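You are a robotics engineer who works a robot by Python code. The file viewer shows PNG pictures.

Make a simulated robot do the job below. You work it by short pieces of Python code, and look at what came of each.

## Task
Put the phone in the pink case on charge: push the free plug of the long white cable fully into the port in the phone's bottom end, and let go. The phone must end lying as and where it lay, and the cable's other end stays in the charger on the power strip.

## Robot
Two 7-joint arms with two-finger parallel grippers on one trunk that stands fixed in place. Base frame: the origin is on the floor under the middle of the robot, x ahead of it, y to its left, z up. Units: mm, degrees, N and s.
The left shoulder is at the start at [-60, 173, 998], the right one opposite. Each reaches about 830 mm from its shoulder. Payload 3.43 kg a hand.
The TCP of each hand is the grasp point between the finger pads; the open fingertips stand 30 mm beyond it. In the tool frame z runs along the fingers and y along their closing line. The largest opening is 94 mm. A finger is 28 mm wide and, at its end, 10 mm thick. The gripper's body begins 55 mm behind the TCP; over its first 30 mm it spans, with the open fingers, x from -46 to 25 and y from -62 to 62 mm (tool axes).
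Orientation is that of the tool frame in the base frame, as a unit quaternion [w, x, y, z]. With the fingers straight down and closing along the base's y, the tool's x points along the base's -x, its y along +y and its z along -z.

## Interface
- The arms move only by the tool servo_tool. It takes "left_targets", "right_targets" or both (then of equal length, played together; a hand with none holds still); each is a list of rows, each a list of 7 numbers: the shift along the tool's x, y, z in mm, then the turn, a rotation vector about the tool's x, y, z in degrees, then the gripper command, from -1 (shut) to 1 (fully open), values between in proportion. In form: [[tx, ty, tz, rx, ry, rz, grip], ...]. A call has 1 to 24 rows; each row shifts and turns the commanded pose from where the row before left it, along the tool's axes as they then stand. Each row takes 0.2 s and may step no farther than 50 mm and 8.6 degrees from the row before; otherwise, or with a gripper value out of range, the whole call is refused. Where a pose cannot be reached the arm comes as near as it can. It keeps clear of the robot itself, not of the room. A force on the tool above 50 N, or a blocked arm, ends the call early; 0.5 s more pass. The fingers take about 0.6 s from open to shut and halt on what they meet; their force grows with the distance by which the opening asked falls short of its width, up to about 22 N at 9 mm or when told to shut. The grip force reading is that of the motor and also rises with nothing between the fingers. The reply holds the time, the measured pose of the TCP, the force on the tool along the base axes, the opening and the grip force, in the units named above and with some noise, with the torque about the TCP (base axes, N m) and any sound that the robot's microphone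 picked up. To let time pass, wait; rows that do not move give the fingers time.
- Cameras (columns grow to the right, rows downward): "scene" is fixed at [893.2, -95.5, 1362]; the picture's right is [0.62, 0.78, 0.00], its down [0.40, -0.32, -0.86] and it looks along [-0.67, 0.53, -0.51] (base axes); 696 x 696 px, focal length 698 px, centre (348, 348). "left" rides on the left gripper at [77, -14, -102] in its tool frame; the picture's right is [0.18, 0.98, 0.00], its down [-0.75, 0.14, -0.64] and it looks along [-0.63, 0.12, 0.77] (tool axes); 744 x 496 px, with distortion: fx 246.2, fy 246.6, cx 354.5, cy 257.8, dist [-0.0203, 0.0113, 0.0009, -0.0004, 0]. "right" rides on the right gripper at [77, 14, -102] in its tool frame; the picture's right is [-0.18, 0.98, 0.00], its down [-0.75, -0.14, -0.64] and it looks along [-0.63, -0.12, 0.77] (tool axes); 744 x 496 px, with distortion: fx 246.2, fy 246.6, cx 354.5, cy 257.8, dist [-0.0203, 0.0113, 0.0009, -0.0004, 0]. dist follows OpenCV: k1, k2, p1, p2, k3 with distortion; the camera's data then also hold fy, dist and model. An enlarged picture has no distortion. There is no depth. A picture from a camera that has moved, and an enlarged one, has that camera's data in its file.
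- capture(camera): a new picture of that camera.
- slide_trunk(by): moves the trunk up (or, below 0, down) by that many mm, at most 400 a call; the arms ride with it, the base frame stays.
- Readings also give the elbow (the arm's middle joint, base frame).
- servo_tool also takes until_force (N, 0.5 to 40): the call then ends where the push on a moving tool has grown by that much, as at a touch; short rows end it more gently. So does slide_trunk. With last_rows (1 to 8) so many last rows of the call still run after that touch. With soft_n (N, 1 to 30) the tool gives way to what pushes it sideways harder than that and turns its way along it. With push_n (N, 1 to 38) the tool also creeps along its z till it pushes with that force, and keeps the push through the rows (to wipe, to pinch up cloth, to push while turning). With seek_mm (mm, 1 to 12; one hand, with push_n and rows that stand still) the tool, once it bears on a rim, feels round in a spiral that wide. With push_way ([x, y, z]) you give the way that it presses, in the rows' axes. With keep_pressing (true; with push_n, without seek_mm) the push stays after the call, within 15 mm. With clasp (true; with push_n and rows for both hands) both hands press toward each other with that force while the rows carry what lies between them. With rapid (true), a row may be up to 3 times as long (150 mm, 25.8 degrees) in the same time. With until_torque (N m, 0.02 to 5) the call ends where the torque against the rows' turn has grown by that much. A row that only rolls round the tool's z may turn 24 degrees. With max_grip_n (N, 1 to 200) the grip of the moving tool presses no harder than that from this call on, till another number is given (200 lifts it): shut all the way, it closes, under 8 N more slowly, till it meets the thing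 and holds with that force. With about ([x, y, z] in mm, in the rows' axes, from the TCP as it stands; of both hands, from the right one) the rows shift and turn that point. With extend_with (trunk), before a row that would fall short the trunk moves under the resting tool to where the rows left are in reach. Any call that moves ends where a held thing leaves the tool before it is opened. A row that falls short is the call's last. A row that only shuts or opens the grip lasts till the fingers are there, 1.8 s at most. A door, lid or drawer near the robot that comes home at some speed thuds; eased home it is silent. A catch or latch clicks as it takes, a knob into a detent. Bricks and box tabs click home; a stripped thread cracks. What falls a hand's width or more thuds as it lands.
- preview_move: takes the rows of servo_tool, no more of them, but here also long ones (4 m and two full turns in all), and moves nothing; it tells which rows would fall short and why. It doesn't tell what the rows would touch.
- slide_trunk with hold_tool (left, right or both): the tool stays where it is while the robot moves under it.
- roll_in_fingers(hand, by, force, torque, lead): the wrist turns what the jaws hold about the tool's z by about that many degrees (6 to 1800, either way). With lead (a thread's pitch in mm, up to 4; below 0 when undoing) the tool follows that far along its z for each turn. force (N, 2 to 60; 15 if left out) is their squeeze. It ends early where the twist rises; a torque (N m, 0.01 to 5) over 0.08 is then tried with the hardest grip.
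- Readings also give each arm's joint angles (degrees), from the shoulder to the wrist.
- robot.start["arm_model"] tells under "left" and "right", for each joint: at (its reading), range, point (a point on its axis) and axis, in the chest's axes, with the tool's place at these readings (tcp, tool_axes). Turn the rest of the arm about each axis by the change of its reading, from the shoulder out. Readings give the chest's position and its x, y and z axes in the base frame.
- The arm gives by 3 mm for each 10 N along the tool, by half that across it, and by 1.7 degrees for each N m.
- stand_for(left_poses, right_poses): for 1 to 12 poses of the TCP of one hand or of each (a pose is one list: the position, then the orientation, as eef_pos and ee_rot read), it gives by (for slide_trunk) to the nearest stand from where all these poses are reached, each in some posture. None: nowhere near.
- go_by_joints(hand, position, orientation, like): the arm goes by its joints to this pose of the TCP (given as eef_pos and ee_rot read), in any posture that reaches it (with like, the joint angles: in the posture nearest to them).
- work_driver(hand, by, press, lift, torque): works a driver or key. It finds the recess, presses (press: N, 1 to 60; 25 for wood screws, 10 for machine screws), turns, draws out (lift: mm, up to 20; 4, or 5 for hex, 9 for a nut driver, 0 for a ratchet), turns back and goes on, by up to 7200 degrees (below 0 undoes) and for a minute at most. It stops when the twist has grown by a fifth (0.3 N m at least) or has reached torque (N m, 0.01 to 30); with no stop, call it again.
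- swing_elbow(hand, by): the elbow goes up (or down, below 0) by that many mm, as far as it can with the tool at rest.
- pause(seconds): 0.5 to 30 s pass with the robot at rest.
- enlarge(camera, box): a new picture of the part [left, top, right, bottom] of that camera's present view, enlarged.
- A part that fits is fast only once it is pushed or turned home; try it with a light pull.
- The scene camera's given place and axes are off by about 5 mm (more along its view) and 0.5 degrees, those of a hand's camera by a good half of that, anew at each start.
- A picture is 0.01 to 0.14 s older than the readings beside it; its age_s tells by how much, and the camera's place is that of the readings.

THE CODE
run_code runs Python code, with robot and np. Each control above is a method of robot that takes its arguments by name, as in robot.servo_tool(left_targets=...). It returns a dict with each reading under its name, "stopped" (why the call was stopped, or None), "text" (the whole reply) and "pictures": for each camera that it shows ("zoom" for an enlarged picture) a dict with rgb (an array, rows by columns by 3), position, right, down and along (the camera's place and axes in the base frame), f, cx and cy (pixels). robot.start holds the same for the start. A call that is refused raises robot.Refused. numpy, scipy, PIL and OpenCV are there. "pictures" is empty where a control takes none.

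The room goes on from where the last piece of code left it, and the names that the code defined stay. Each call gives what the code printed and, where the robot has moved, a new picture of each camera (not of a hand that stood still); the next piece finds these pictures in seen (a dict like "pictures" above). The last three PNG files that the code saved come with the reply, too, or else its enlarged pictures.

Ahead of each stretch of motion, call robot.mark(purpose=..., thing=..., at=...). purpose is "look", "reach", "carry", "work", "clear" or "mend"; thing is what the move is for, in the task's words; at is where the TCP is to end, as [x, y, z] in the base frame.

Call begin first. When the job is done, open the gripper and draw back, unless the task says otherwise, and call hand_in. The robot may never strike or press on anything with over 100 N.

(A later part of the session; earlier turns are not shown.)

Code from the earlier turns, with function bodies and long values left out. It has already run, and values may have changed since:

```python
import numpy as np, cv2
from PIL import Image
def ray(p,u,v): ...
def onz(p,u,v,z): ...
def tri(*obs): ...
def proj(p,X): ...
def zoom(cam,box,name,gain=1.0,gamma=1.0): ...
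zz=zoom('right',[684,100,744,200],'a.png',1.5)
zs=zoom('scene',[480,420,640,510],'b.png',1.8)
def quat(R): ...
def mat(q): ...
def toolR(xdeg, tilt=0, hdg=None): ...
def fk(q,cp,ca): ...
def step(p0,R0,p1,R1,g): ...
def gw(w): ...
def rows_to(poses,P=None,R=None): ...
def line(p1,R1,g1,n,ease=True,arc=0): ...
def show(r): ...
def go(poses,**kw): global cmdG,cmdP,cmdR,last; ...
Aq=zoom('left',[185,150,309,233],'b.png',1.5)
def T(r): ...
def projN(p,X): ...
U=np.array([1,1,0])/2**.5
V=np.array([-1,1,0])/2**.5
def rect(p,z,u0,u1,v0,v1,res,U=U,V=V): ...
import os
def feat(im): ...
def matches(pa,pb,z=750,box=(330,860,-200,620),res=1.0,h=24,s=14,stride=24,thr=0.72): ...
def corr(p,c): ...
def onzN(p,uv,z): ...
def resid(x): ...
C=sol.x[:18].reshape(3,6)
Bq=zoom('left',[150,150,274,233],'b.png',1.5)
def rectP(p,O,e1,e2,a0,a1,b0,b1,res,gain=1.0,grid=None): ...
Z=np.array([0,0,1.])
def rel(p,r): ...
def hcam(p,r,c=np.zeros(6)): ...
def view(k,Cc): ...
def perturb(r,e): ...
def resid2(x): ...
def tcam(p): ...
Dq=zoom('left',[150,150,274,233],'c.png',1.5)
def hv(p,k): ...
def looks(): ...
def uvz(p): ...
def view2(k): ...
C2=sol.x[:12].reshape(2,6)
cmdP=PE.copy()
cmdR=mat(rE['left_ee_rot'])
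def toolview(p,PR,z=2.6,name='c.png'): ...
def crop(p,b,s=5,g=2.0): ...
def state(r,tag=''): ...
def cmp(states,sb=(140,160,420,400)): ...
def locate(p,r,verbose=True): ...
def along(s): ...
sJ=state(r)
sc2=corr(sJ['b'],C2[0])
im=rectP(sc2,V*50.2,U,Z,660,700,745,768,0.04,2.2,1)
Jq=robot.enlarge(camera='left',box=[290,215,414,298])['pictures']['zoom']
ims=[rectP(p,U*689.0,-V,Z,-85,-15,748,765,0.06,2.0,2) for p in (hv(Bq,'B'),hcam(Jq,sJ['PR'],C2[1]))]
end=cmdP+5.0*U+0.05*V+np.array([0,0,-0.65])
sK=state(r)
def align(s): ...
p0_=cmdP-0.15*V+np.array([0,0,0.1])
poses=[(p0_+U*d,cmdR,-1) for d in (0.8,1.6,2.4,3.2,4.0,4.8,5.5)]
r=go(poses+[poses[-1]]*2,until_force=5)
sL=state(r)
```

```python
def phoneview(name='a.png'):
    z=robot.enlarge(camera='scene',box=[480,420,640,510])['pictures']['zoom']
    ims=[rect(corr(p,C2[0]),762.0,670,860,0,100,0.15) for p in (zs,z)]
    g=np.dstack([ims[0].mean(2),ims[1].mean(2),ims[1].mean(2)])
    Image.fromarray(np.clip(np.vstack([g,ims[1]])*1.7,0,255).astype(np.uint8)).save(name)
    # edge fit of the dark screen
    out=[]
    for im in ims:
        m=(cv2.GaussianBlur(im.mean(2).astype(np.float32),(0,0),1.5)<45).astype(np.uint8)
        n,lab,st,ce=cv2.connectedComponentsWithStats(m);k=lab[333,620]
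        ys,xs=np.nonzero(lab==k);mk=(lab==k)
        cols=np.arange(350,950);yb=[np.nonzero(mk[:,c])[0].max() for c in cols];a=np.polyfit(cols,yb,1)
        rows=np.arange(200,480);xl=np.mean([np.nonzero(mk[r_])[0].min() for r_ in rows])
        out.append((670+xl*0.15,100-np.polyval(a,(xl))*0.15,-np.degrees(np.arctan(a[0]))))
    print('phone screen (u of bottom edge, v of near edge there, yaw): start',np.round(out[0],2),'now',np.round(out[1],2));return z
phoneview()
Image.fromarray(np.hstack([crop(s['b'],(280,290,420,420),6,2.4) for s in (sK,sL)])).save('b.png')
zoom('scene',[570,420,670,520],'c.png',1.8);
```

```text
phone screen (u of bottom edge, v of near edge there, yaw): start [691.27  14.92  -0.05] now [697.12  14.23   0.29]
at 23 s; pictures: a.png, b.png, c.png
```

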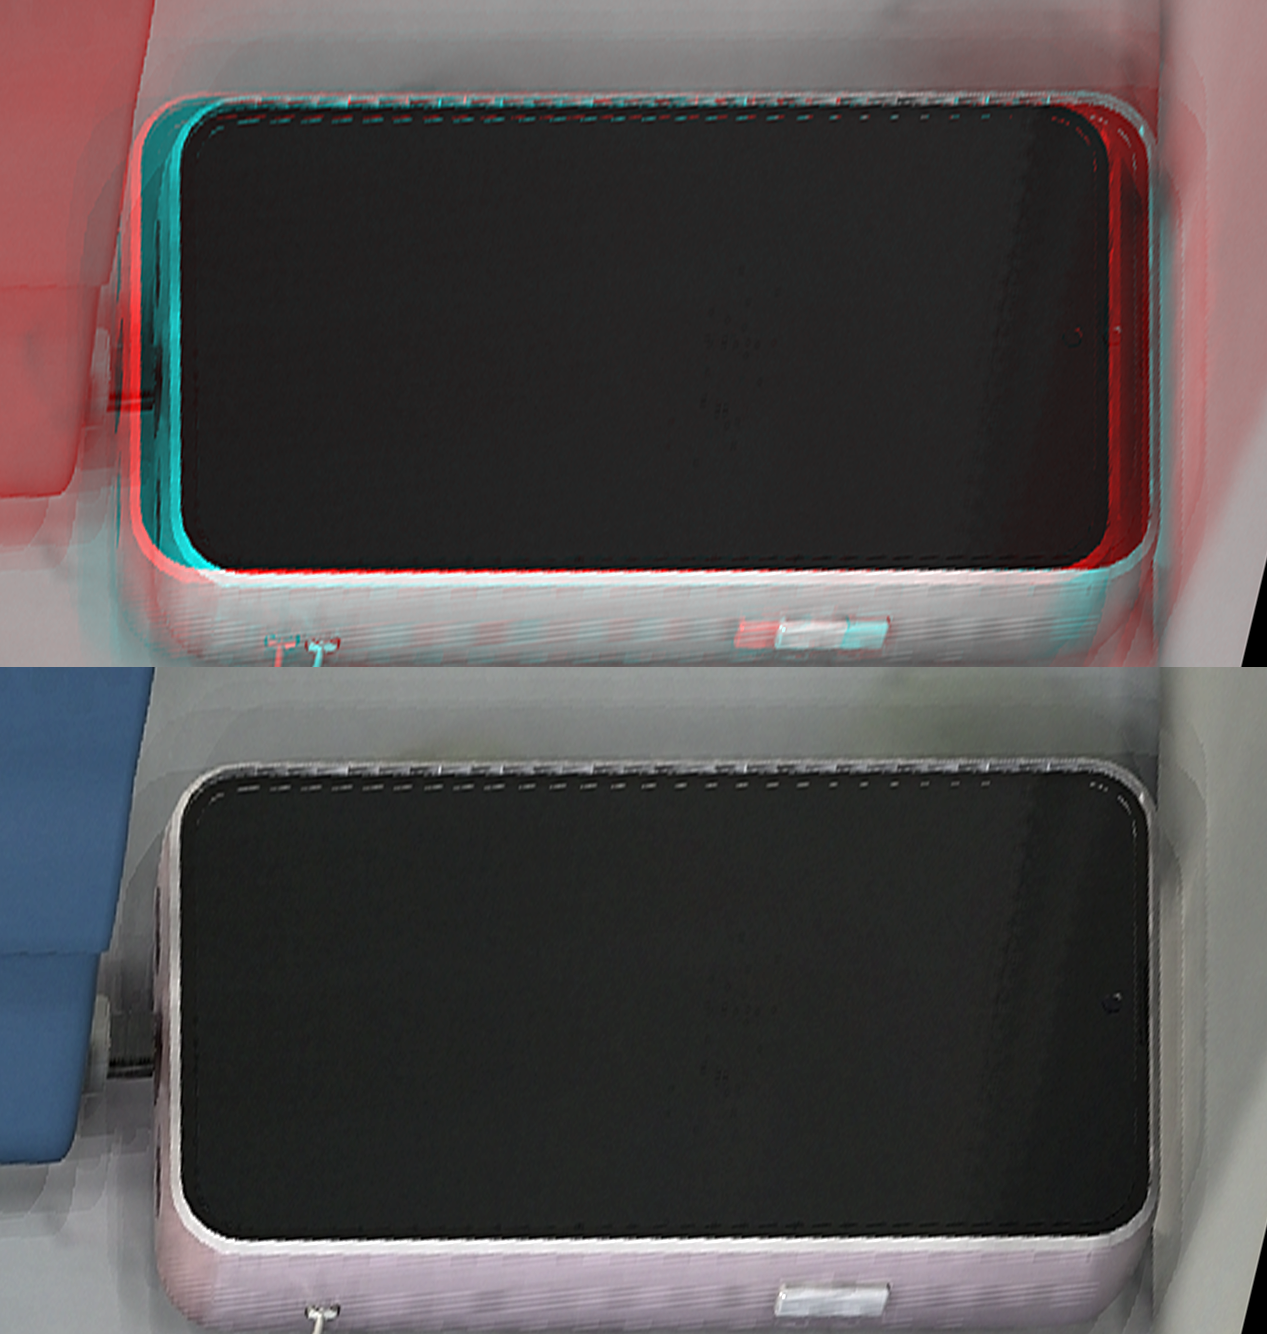

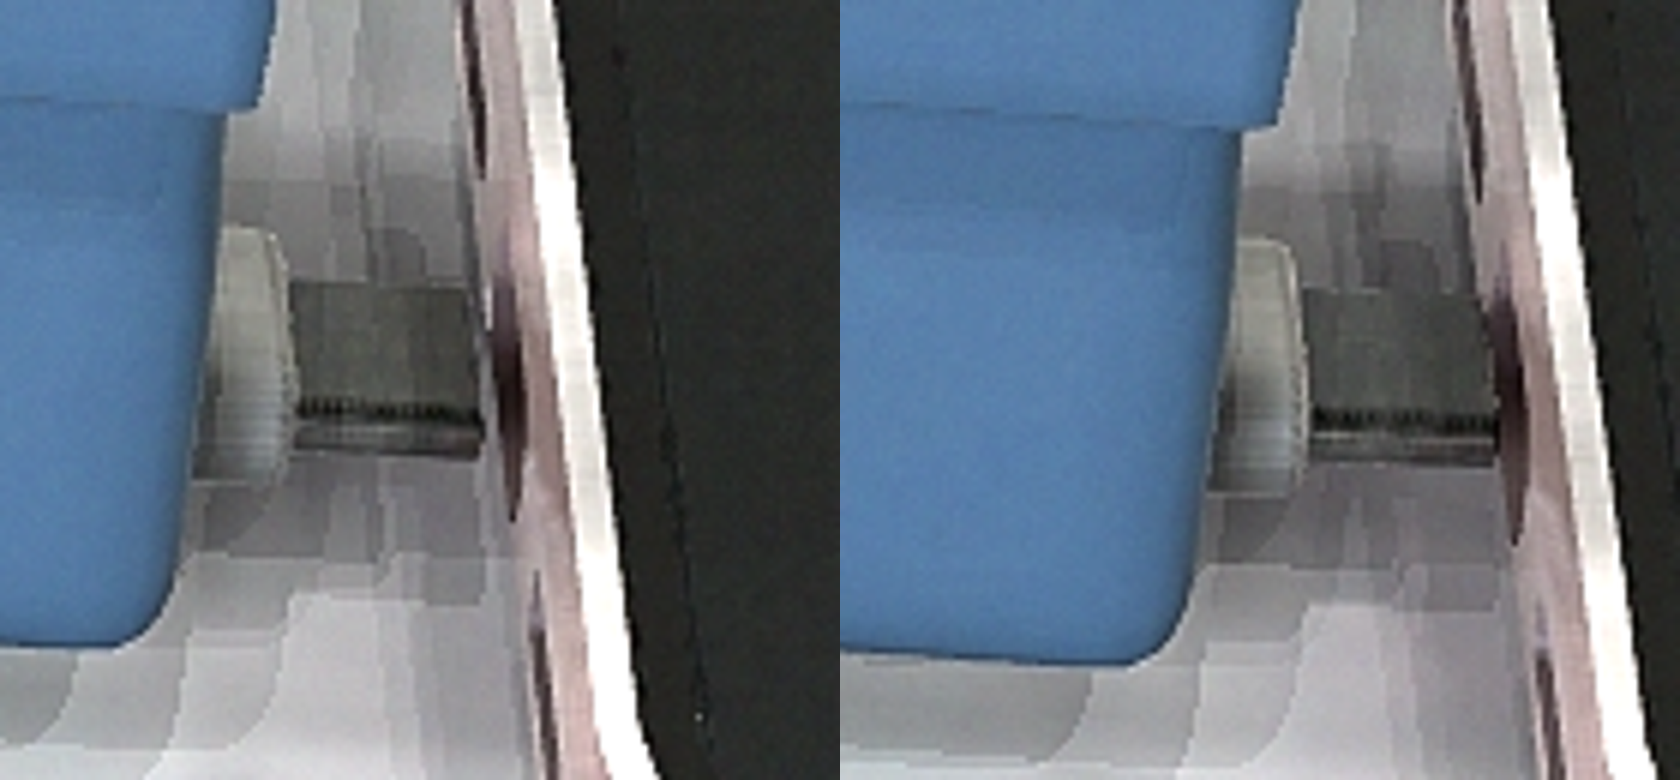

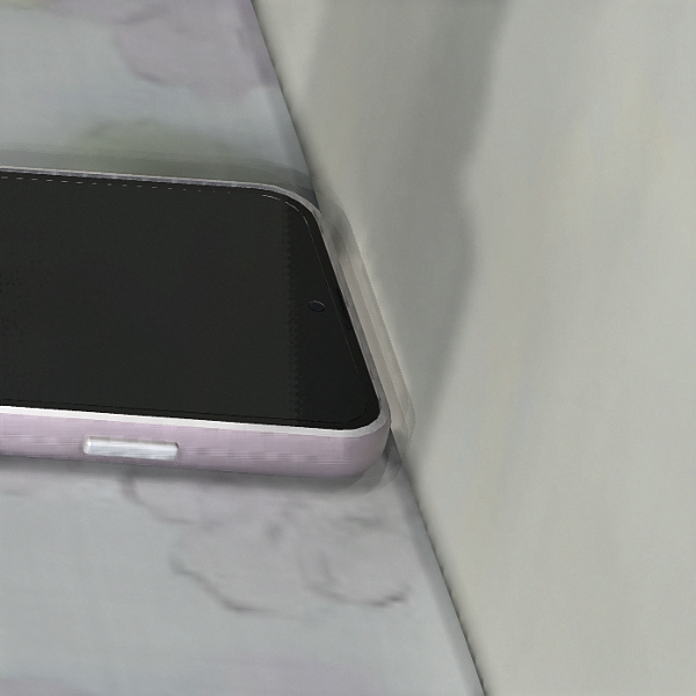

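```python
p0_=cmdP-0.5*V+np.array([0,0,-0.15])
ds=np.arange(0,9.1,0.75)
poses=[(p0_+U*d,cmdR,-1) for d in ds]
r=go(poses+[poses[-1]]*2,until_force=4);sM=state(r)
def align(s,u0=680):
    sc2=corr(s['b'],C2[0])
    im=rectP(sc2,V*50.2,U,Z,u0,u0+36,742,770,0.04,2.2,2)
    y=int((770-756.1)/0.04);im[y,::6]=(255,0,0)
    Image.fromarray(im).save('a.png')
    im=rectP(hcam(s['a'],s['PR'],C2[1]),[0,0,756.3],U,V,u0-20,u0+40,42,62,0.05,2.4,2)
    y=int((62-50.3)/0.05);im[y,::6]=(255,0,0)
    Image.fromarray(im).save('b.png')
phoneview('c.png');align(sM)
```

```text
t 26.4 stopped stopped in row 13 (left hand): the force on the tool changed by as much as was asked; the commanded pose now lies on the row's line, as far along as the tool got pos [440.5, 512.4, 783.8] cmd [443.   513.71 783.5 ] xdeg 225.18 z [-0.09  0.21] F [0.4, -0.5, 0.2] M [0.01, -0.05, 0.02] w 9.9 gf 11.5
   q [30.7, 52.5, -0.1, 42.7, -13.6, 67.4, 16.2] chest [-90.0, 0.6, 1002.4]
locate n 422 err [-0.71 -1.1   0.54  0.01 -0.09 -0.05] uvz [672.52  50.57 784.34] tip h 3.14 res 0.06 xdeg 225.12 tilt [0.   0.22]
phone screen (u of bottom edge, v of near edge there, yaw): start [691.27  14.92  -0.05] now [700.78  15.    -0.11]
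at 26 s; pictures: scene, left, c.png, a.png, b.png
```

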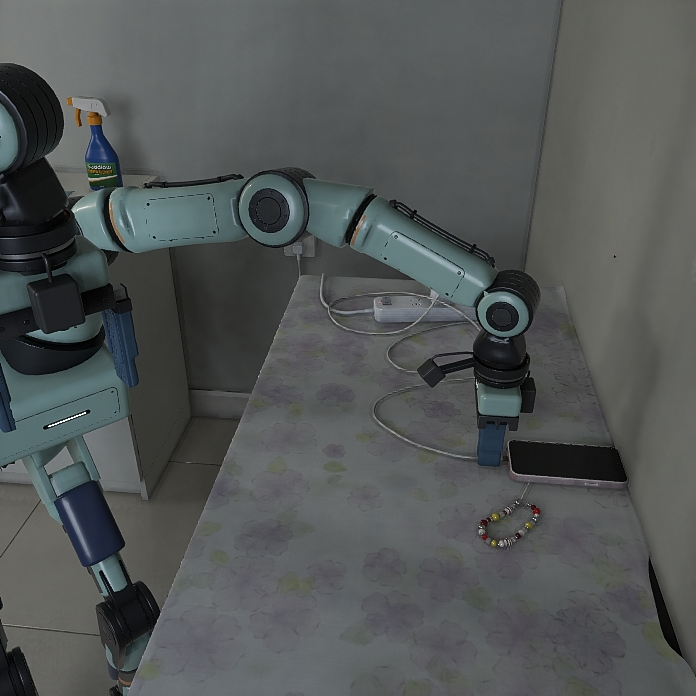

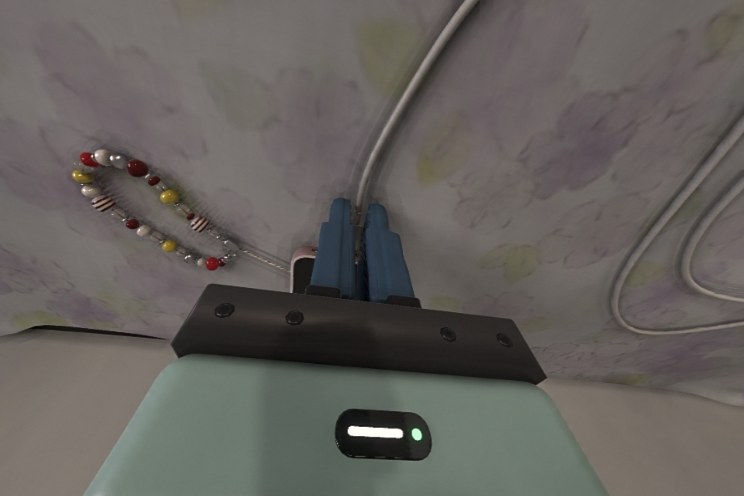

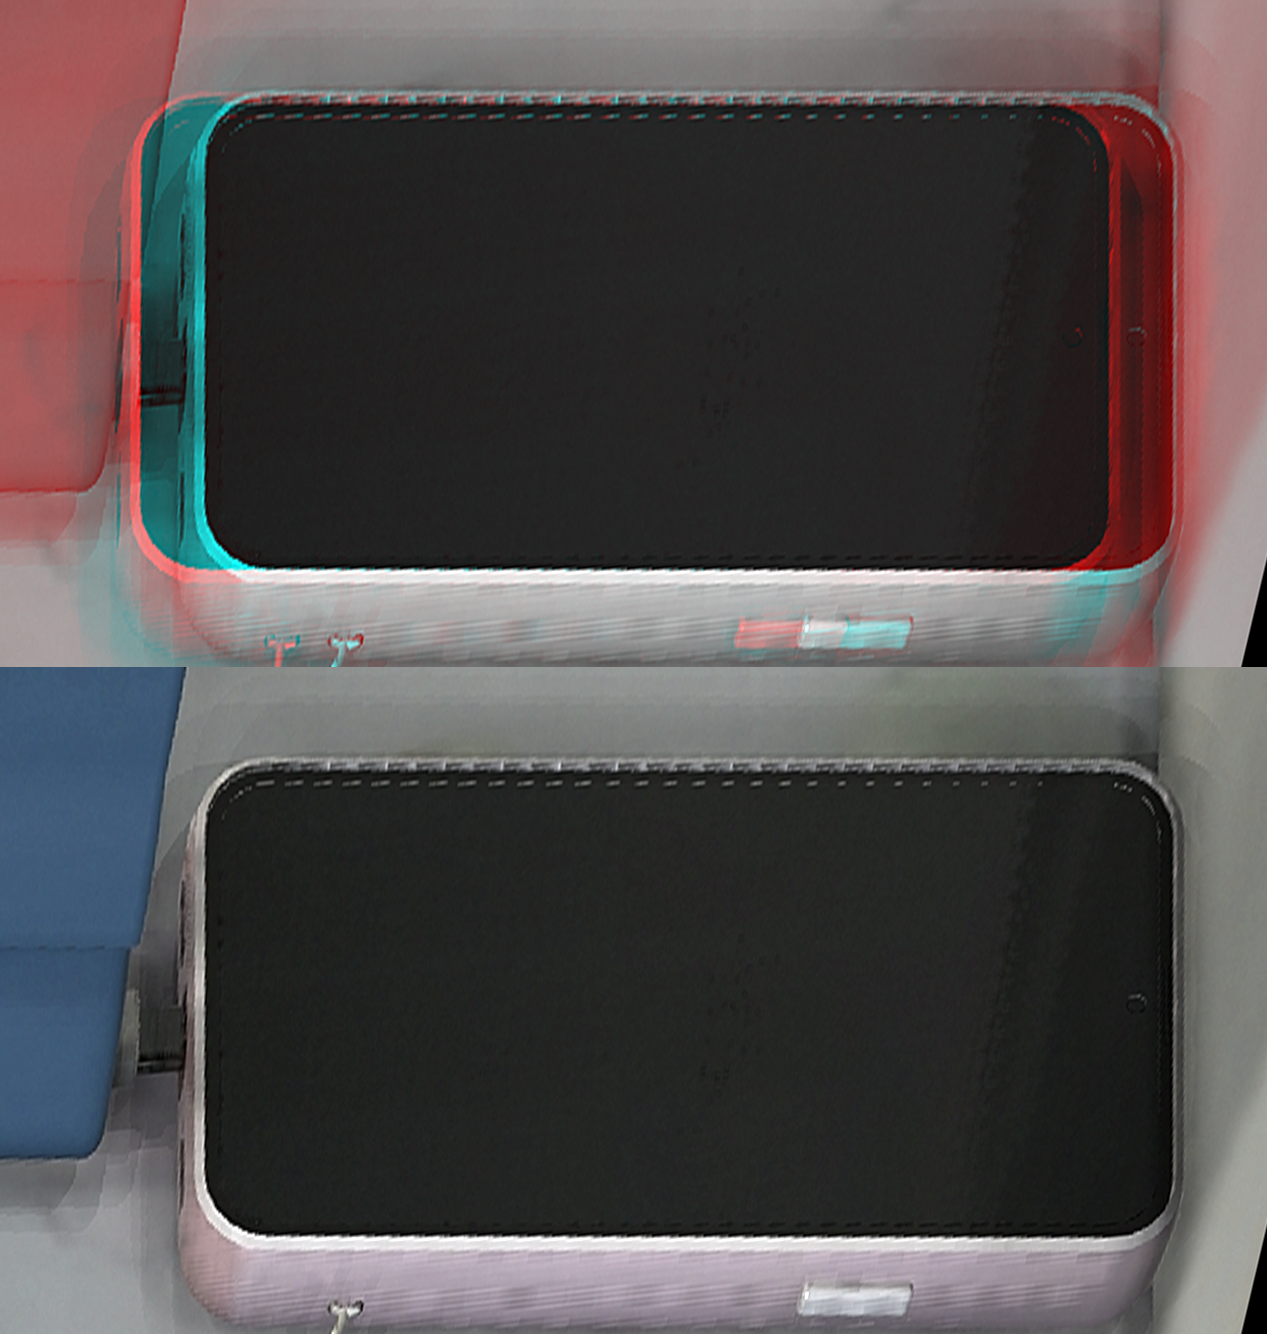

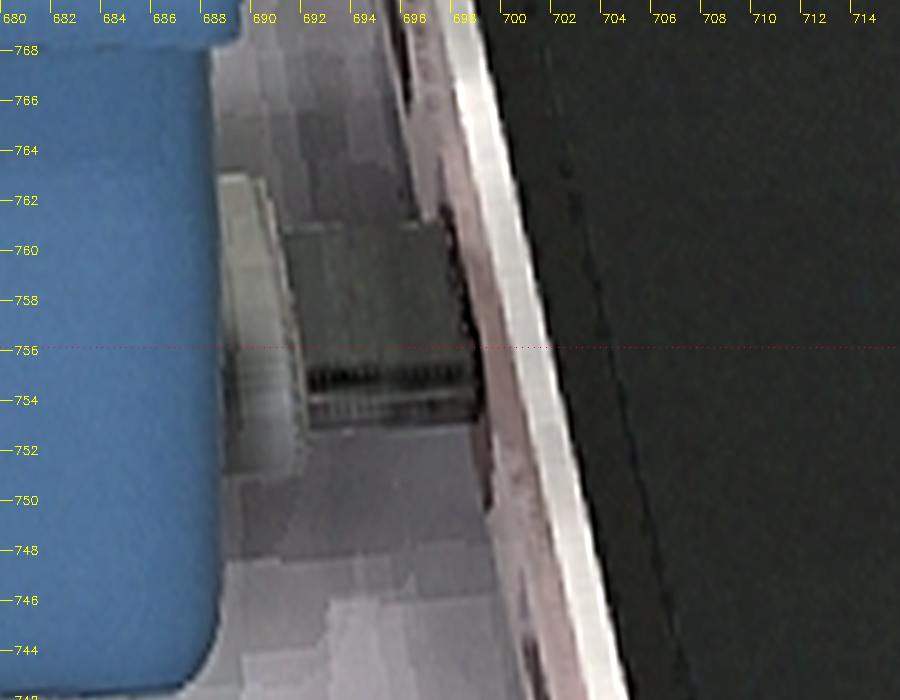

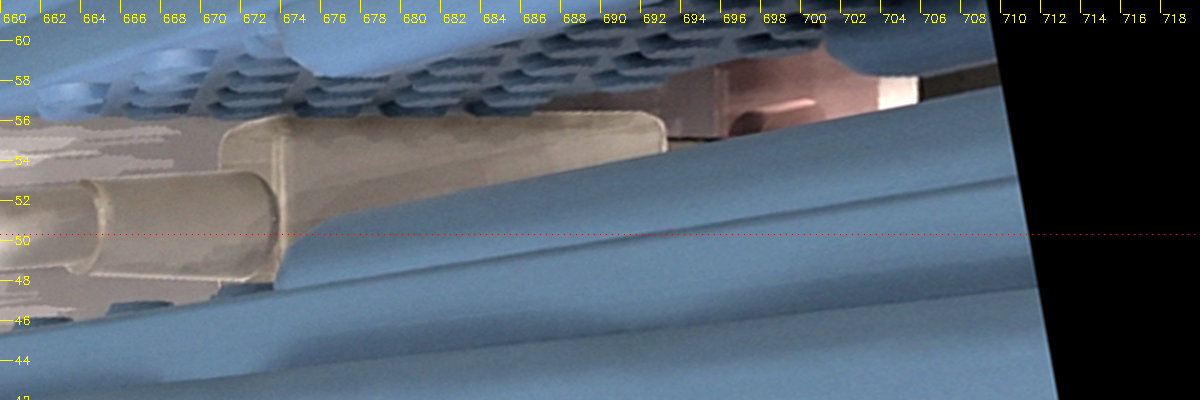

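```python
cmdP=672.5*U+50.0*V+np.array([0,0,783.5])
p0_=cmdP+0.2*V+np.array([0,0,-0.1])
ds=np.arange(0.5,7.1,0.5)
poses=[(p0_+U*d,cmdR,-1) for d in ds]
r=go(poses+[poses[-1]]*3,until_force=10);print([l for l in r['text'].split('\n') if 'sound' in l or 'click' in l or 'mean' in l])
sN=state(r);align(sN)
```

```text
t 29.3 stopped stopped in row 12 (left hand): the force on the tool changed by as much as was asked; the commanded pose now lies on the row's line, as far along as the tool got pos [441.6, 511.4, 783.5] cmd [444.98 515.98 783.4 ] xdeg 225.28 z [-0.45  0.18] F [-1.3, 0.3, -0.5] M [-0.06, 0.04, 0.01] w 9.9 gf 12.0
   q [30.6, 53.4, -0.2, 41.0, -13.6, 68.5, 16.2] chest [-90.0, 0.6, 1002.4]
[]
locate n 423 err [-0.89  0.07  0.35 -0.07 -0.06 -0.05] uvz [673.29  50.04 783.85] tip h 2.65 res 0.07 xdeg 225.24 tilt [-0.39  0.12]
at 29 s; pictures: scene, a.png, b.png
```

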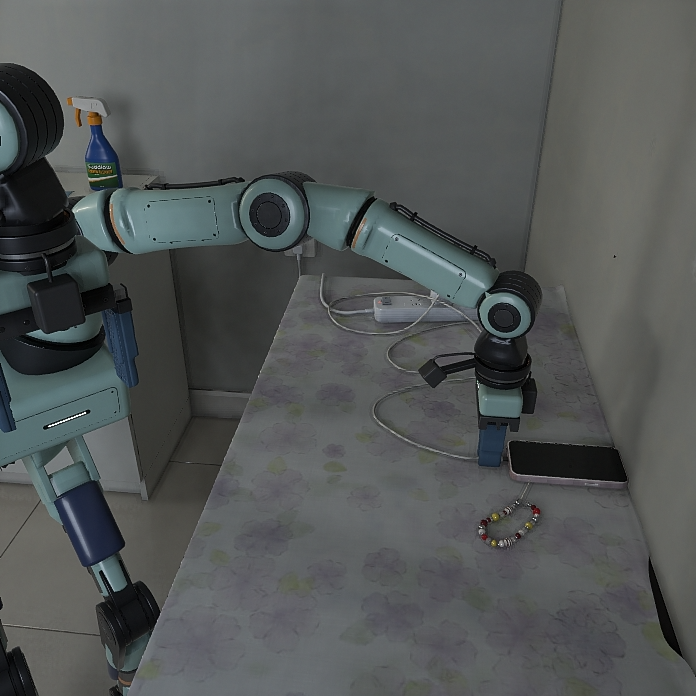

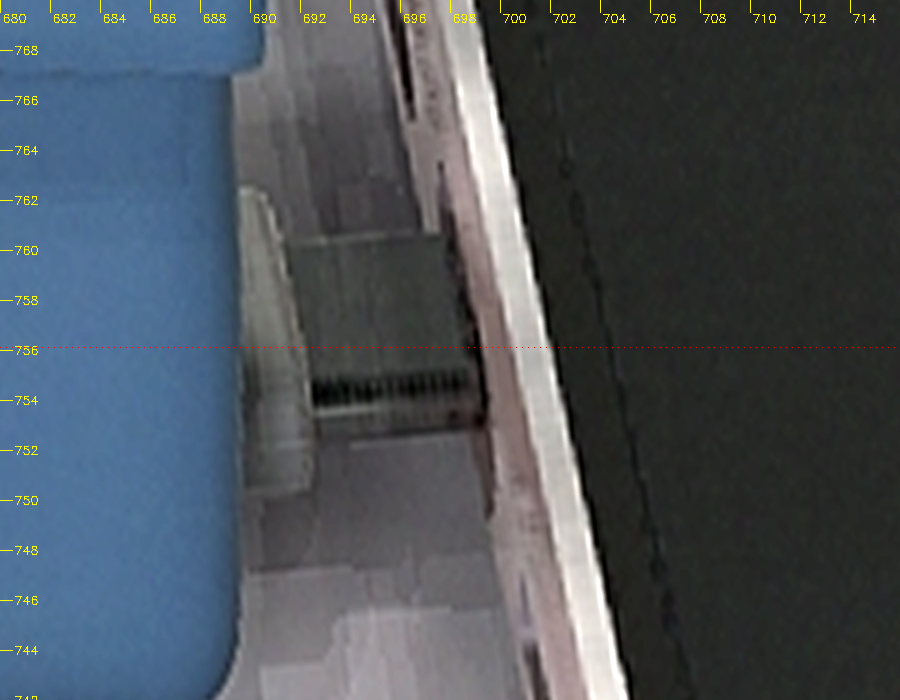

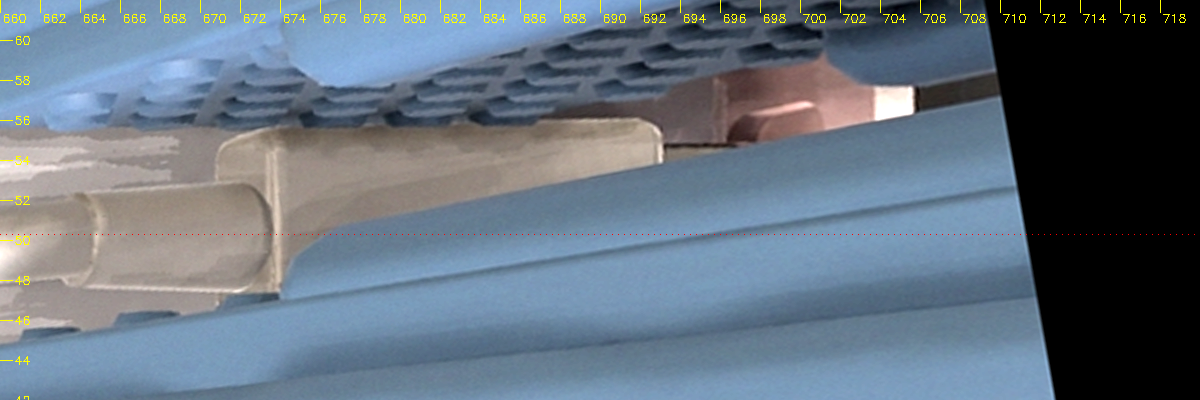

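```python
zzc=corr(zz,C[2])
ims=[rectP(p,U*689.0,-V,Z,-62,-38,750,764,0.03,2.2,1) for p in (hv(Bq,'B'),hv(Dq,'D'),hv(Aq,'A'))]
X=tri((hv(Bq,'B'),426,266),(zzc,598,108));print(uvz(X[0]),X[1])
o=onz(zzc,599,106,756.05);print(uvz(o))
ims.append(rectP(zzc,U*(o@U),-V,Z,-(o@V)-12,-(o@V)+12,750,764,0.03,2.2,1))
ims=[i[:466,:799] for i in ims]
Image.fromarray(np.vstack([np.hstack(ims[:2]),np.hstack(ims[2:])])).save('a.png')
rz=zoom('right',[684,100,744,200],'b.png',1.8)
cmp([sJ,sM,sN],sb=(240,280,440,430));os.rename('a.png','c.png')
Image.fromarray(np.vstack([np.hstack(ims[:2]),np.hstack(ims[2:])])).save('a.png')
Image.fromarray(np.clip(rz['rgb']*1.8,0,255).astype(np.uint8)).save('b.png')
```

```text
[689.35  50.3  756.35] [0.4330693392542437, 0.43306933925419255]
[689.86  50.72 756.05]
at 29 s; pictures: c.png, a.png, b.png
```

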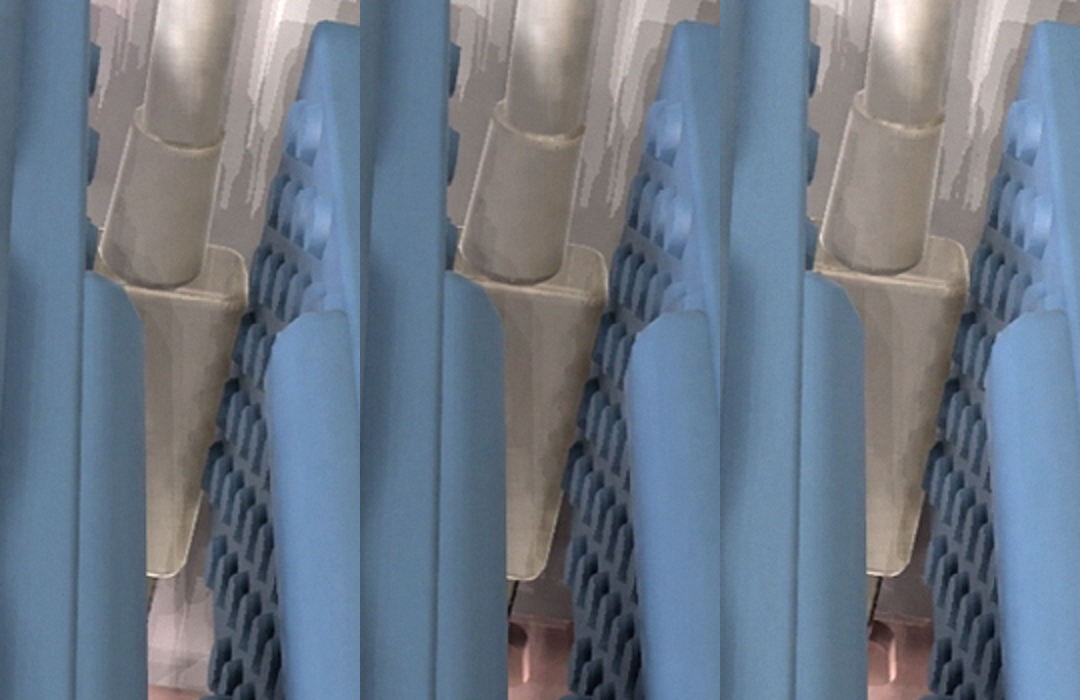

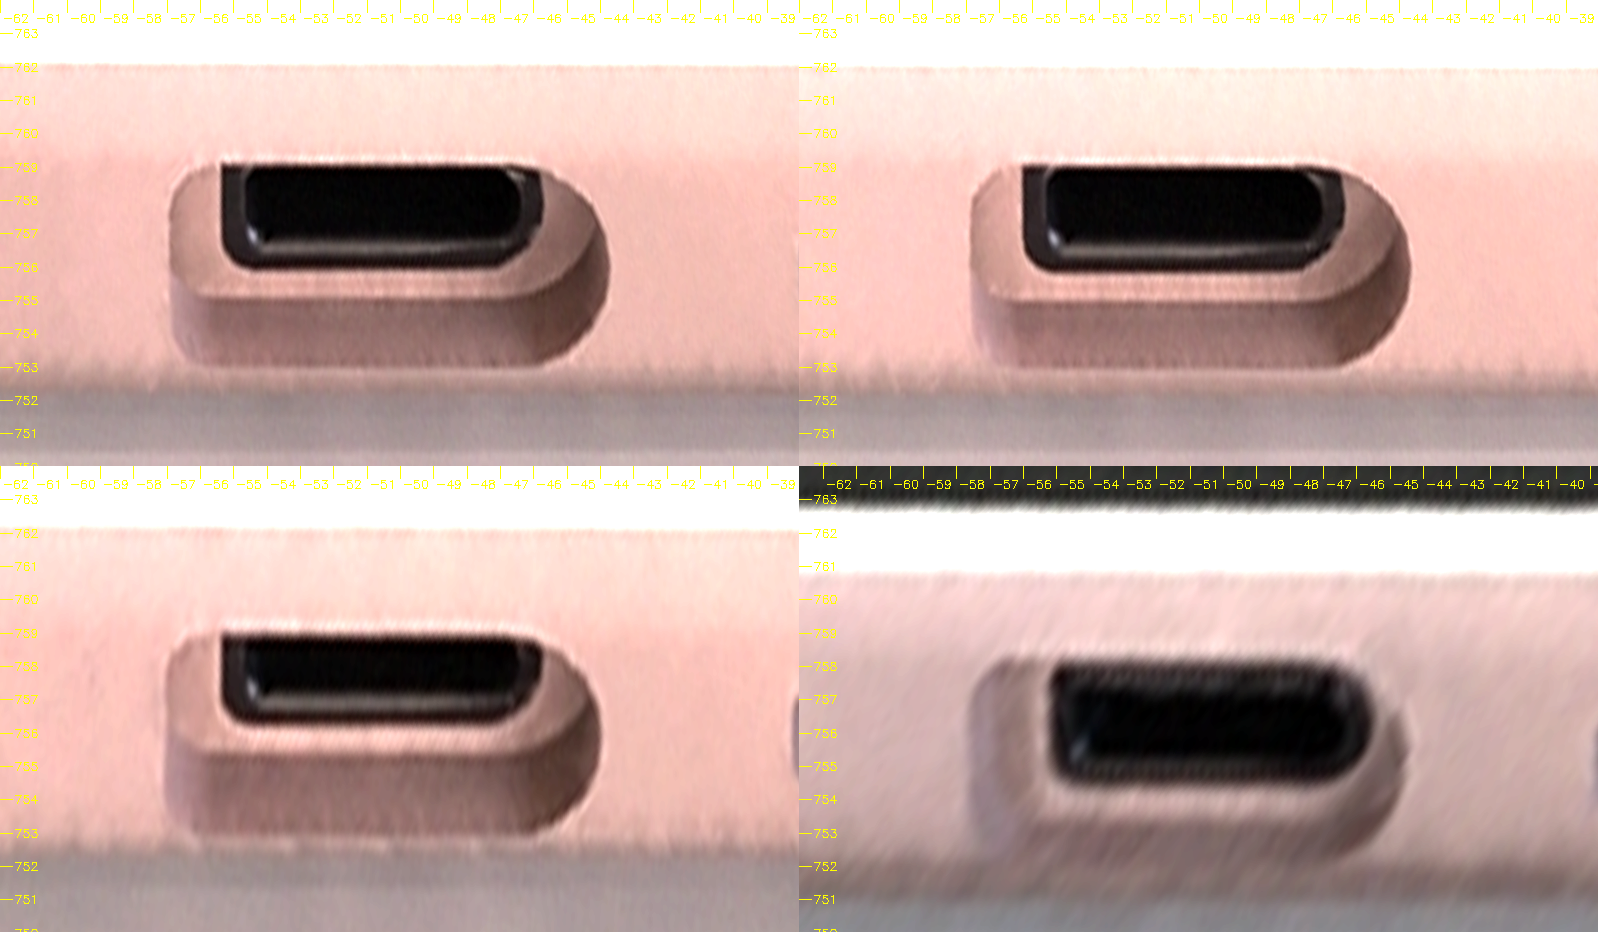

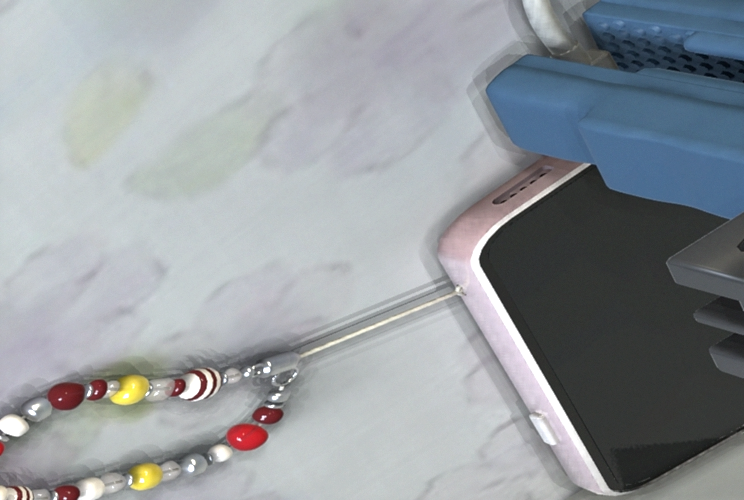

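```python
cmdP=673.3*U+50.2*V+np.array([0,0,783.4])
b=cmdP.copy()
poses=[(b+U*du+np.array([0,0,dz]),cmdR,-1) for du,dz in [(0,-0.25),(0.1,-0.5),(0.3,-0.7),(0.6,-0.85),(0.9,-0.95),(1.2,-1.0),(1.2,-1.0),(1.2,-1.0),(1.2,-1.0)]]
r=go(poses);print('F uvz',uvz(r['left_contact_force']))
sO=state(r);align(sO)
```

```text
t 31.1 stopped None pos [441.9, 511.1, 782.7] cmd [441.45 512.44 782.4 ] xdeg 225.29 z [-0.62 -0.01] F [-4.0, -2.5, 1.2] M [-0.04, 0.1, 0.06] w 9.9 gf 11.8
   q [30.5, 54.0, -0.2, 39.7, -13.5, 69.6, 16.2] chest [-90.3, 0.4, 1002.4]
F uvz [-4.6   1.06  1.2 ]
locate n 404 err [-0.44 -0.28  1.27 -0.04  0.01 -0.04] uvz [673.36  49.04 783.97] tip h 2.77 res 0.06 xdeg 225.25 tilt [-0.63 -0.05]
at 31 s; pictures: scene, a.png, b.png
```

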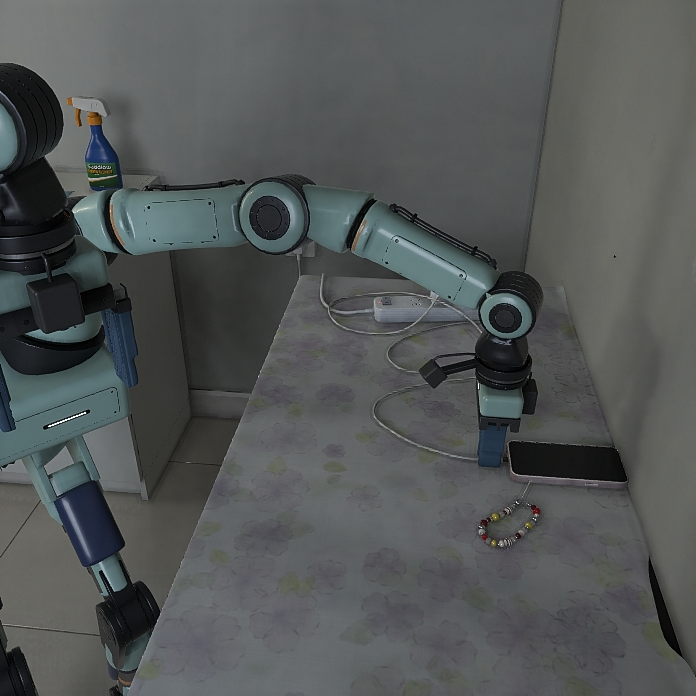

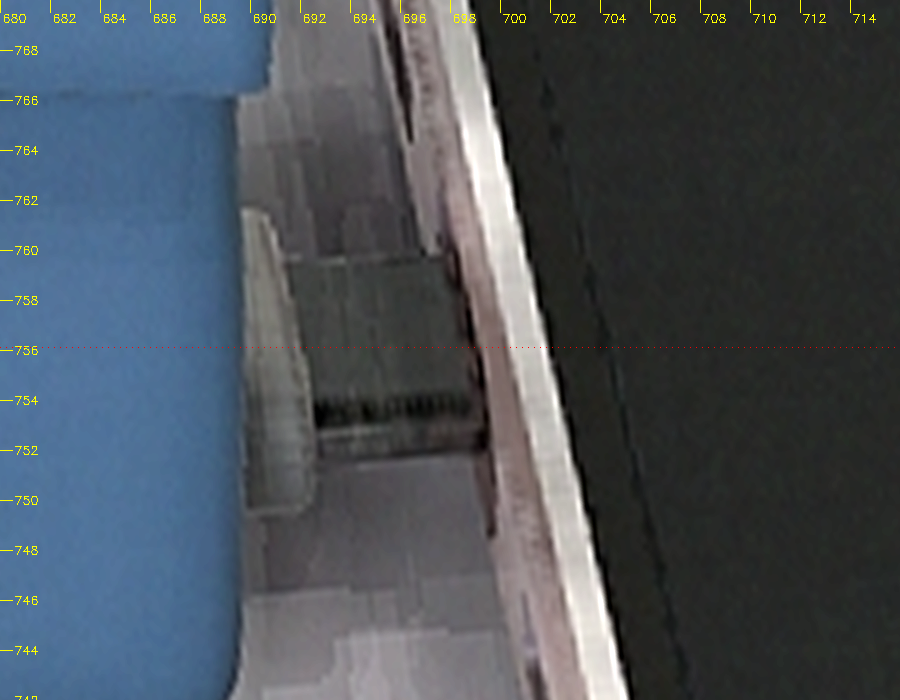

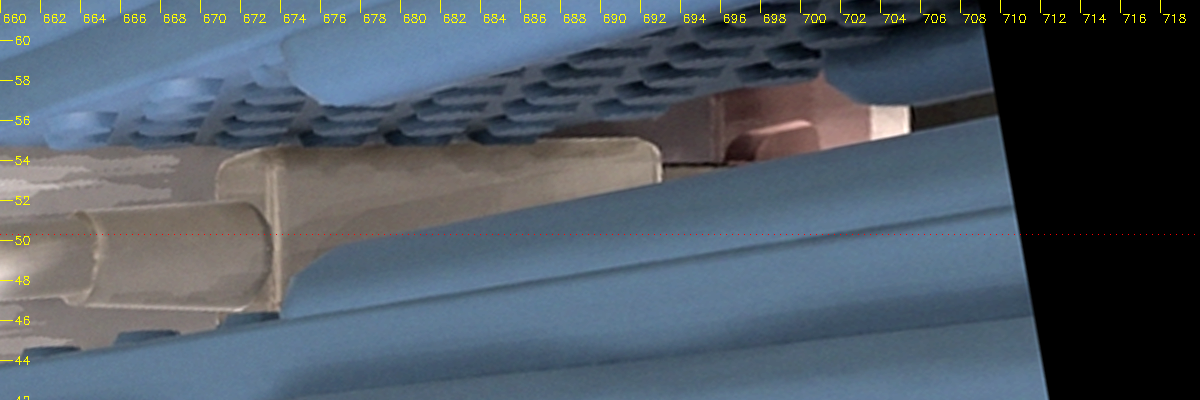

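```python
b=cmdP.copy()
poses=[(b+U*du+V*dv+np.array([0,0,dz]),cmdR,-1) for du,dv,dz in [(-1.5,-0.2,0),(-3.0,-0.5,0),(-3.6,-0.6,0.05),(-3.2,-0.6,0.05),(-2.6,-0.6,0.05),(-2.6,-0.6,0.05)]]
robot.mark(purpose='mend',thing='free plug of the long white cable',at=[float(a) for a in poses[-1][0]])
r=go(poses);print('F uvz',uvz(r['left_contact_force']))
sP=state(r);align(sP)
```

```text
t 32.4 stopped None pos [441.8, 510.2, 782.4] cmd [440.03 510.18 782.45] xdeg 225.18 z [-0.24  0.27] F [0.5, 1.3, -0.7] M [0.0, 0.03, 0.01] w 9.9 gf 12.0
   q [30.4, 53.0, -0.3, 42.0, -13.6, 68.0, 16.5] chest [-89.8, 0.8, 1002.4]
F uvz [ 1.27  0.57 -0.7 ]
locate n 409 err [-0.61 -0.54  1.41 -0.13  0.06  0.03] uvz [672.36  48.42 783.81] tip h 2.61 res 0.07 xdeg 225.21 tilt [-0.3   0.14]
at 32 s; pictures: scene, a.png, b.png
```

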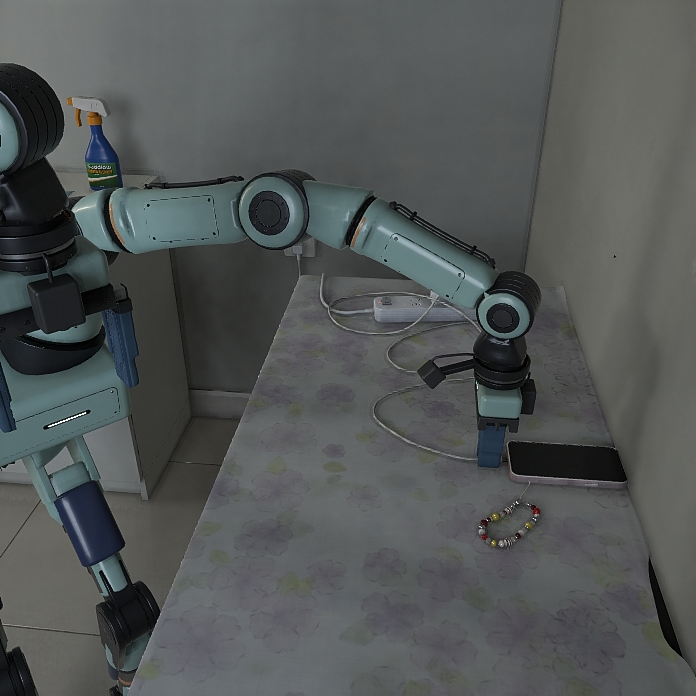

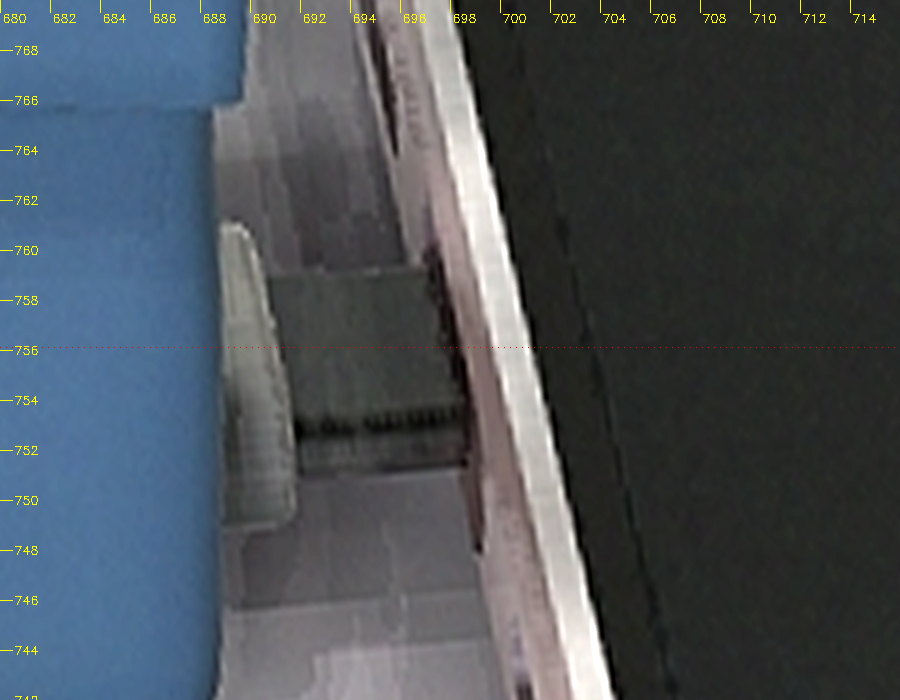

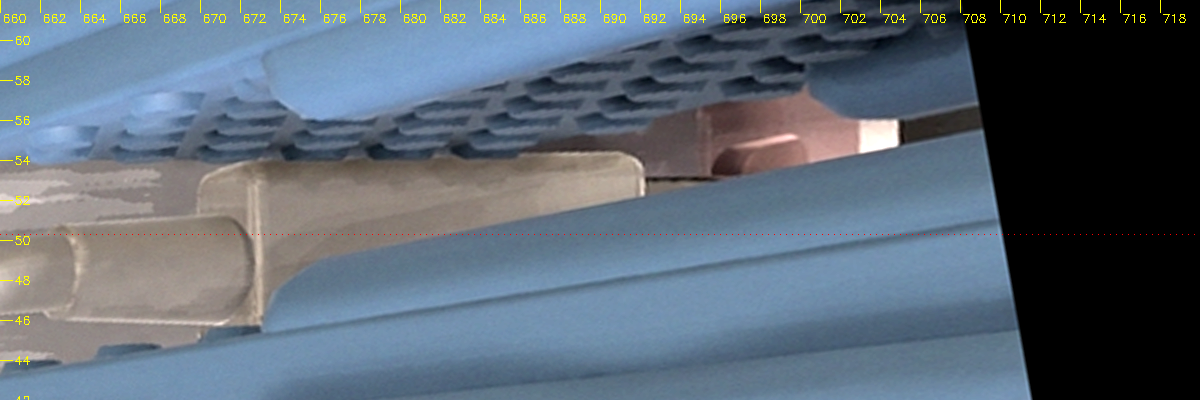

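```python
phoneview('c.png')
Image.fromarray(np.hstack([crop(s['b'],(330,290,450,420),4,2.4) for s in (sM,sN,sO,sP)])).save('b.png')
for i in range(2):
    r=robot.preview_move(left_targets=[[0,0,0,0,0,0,-1]]);print(r['text'])
```

```text
phone screen (u of bottom edge, v of near edge there, yaw): start [691.27  14.92  -0.05] now [699.98  13.05   0.68]
every row is in reach
every row is in reach
at 32 s; pictures: scene, c.png, b.png
```

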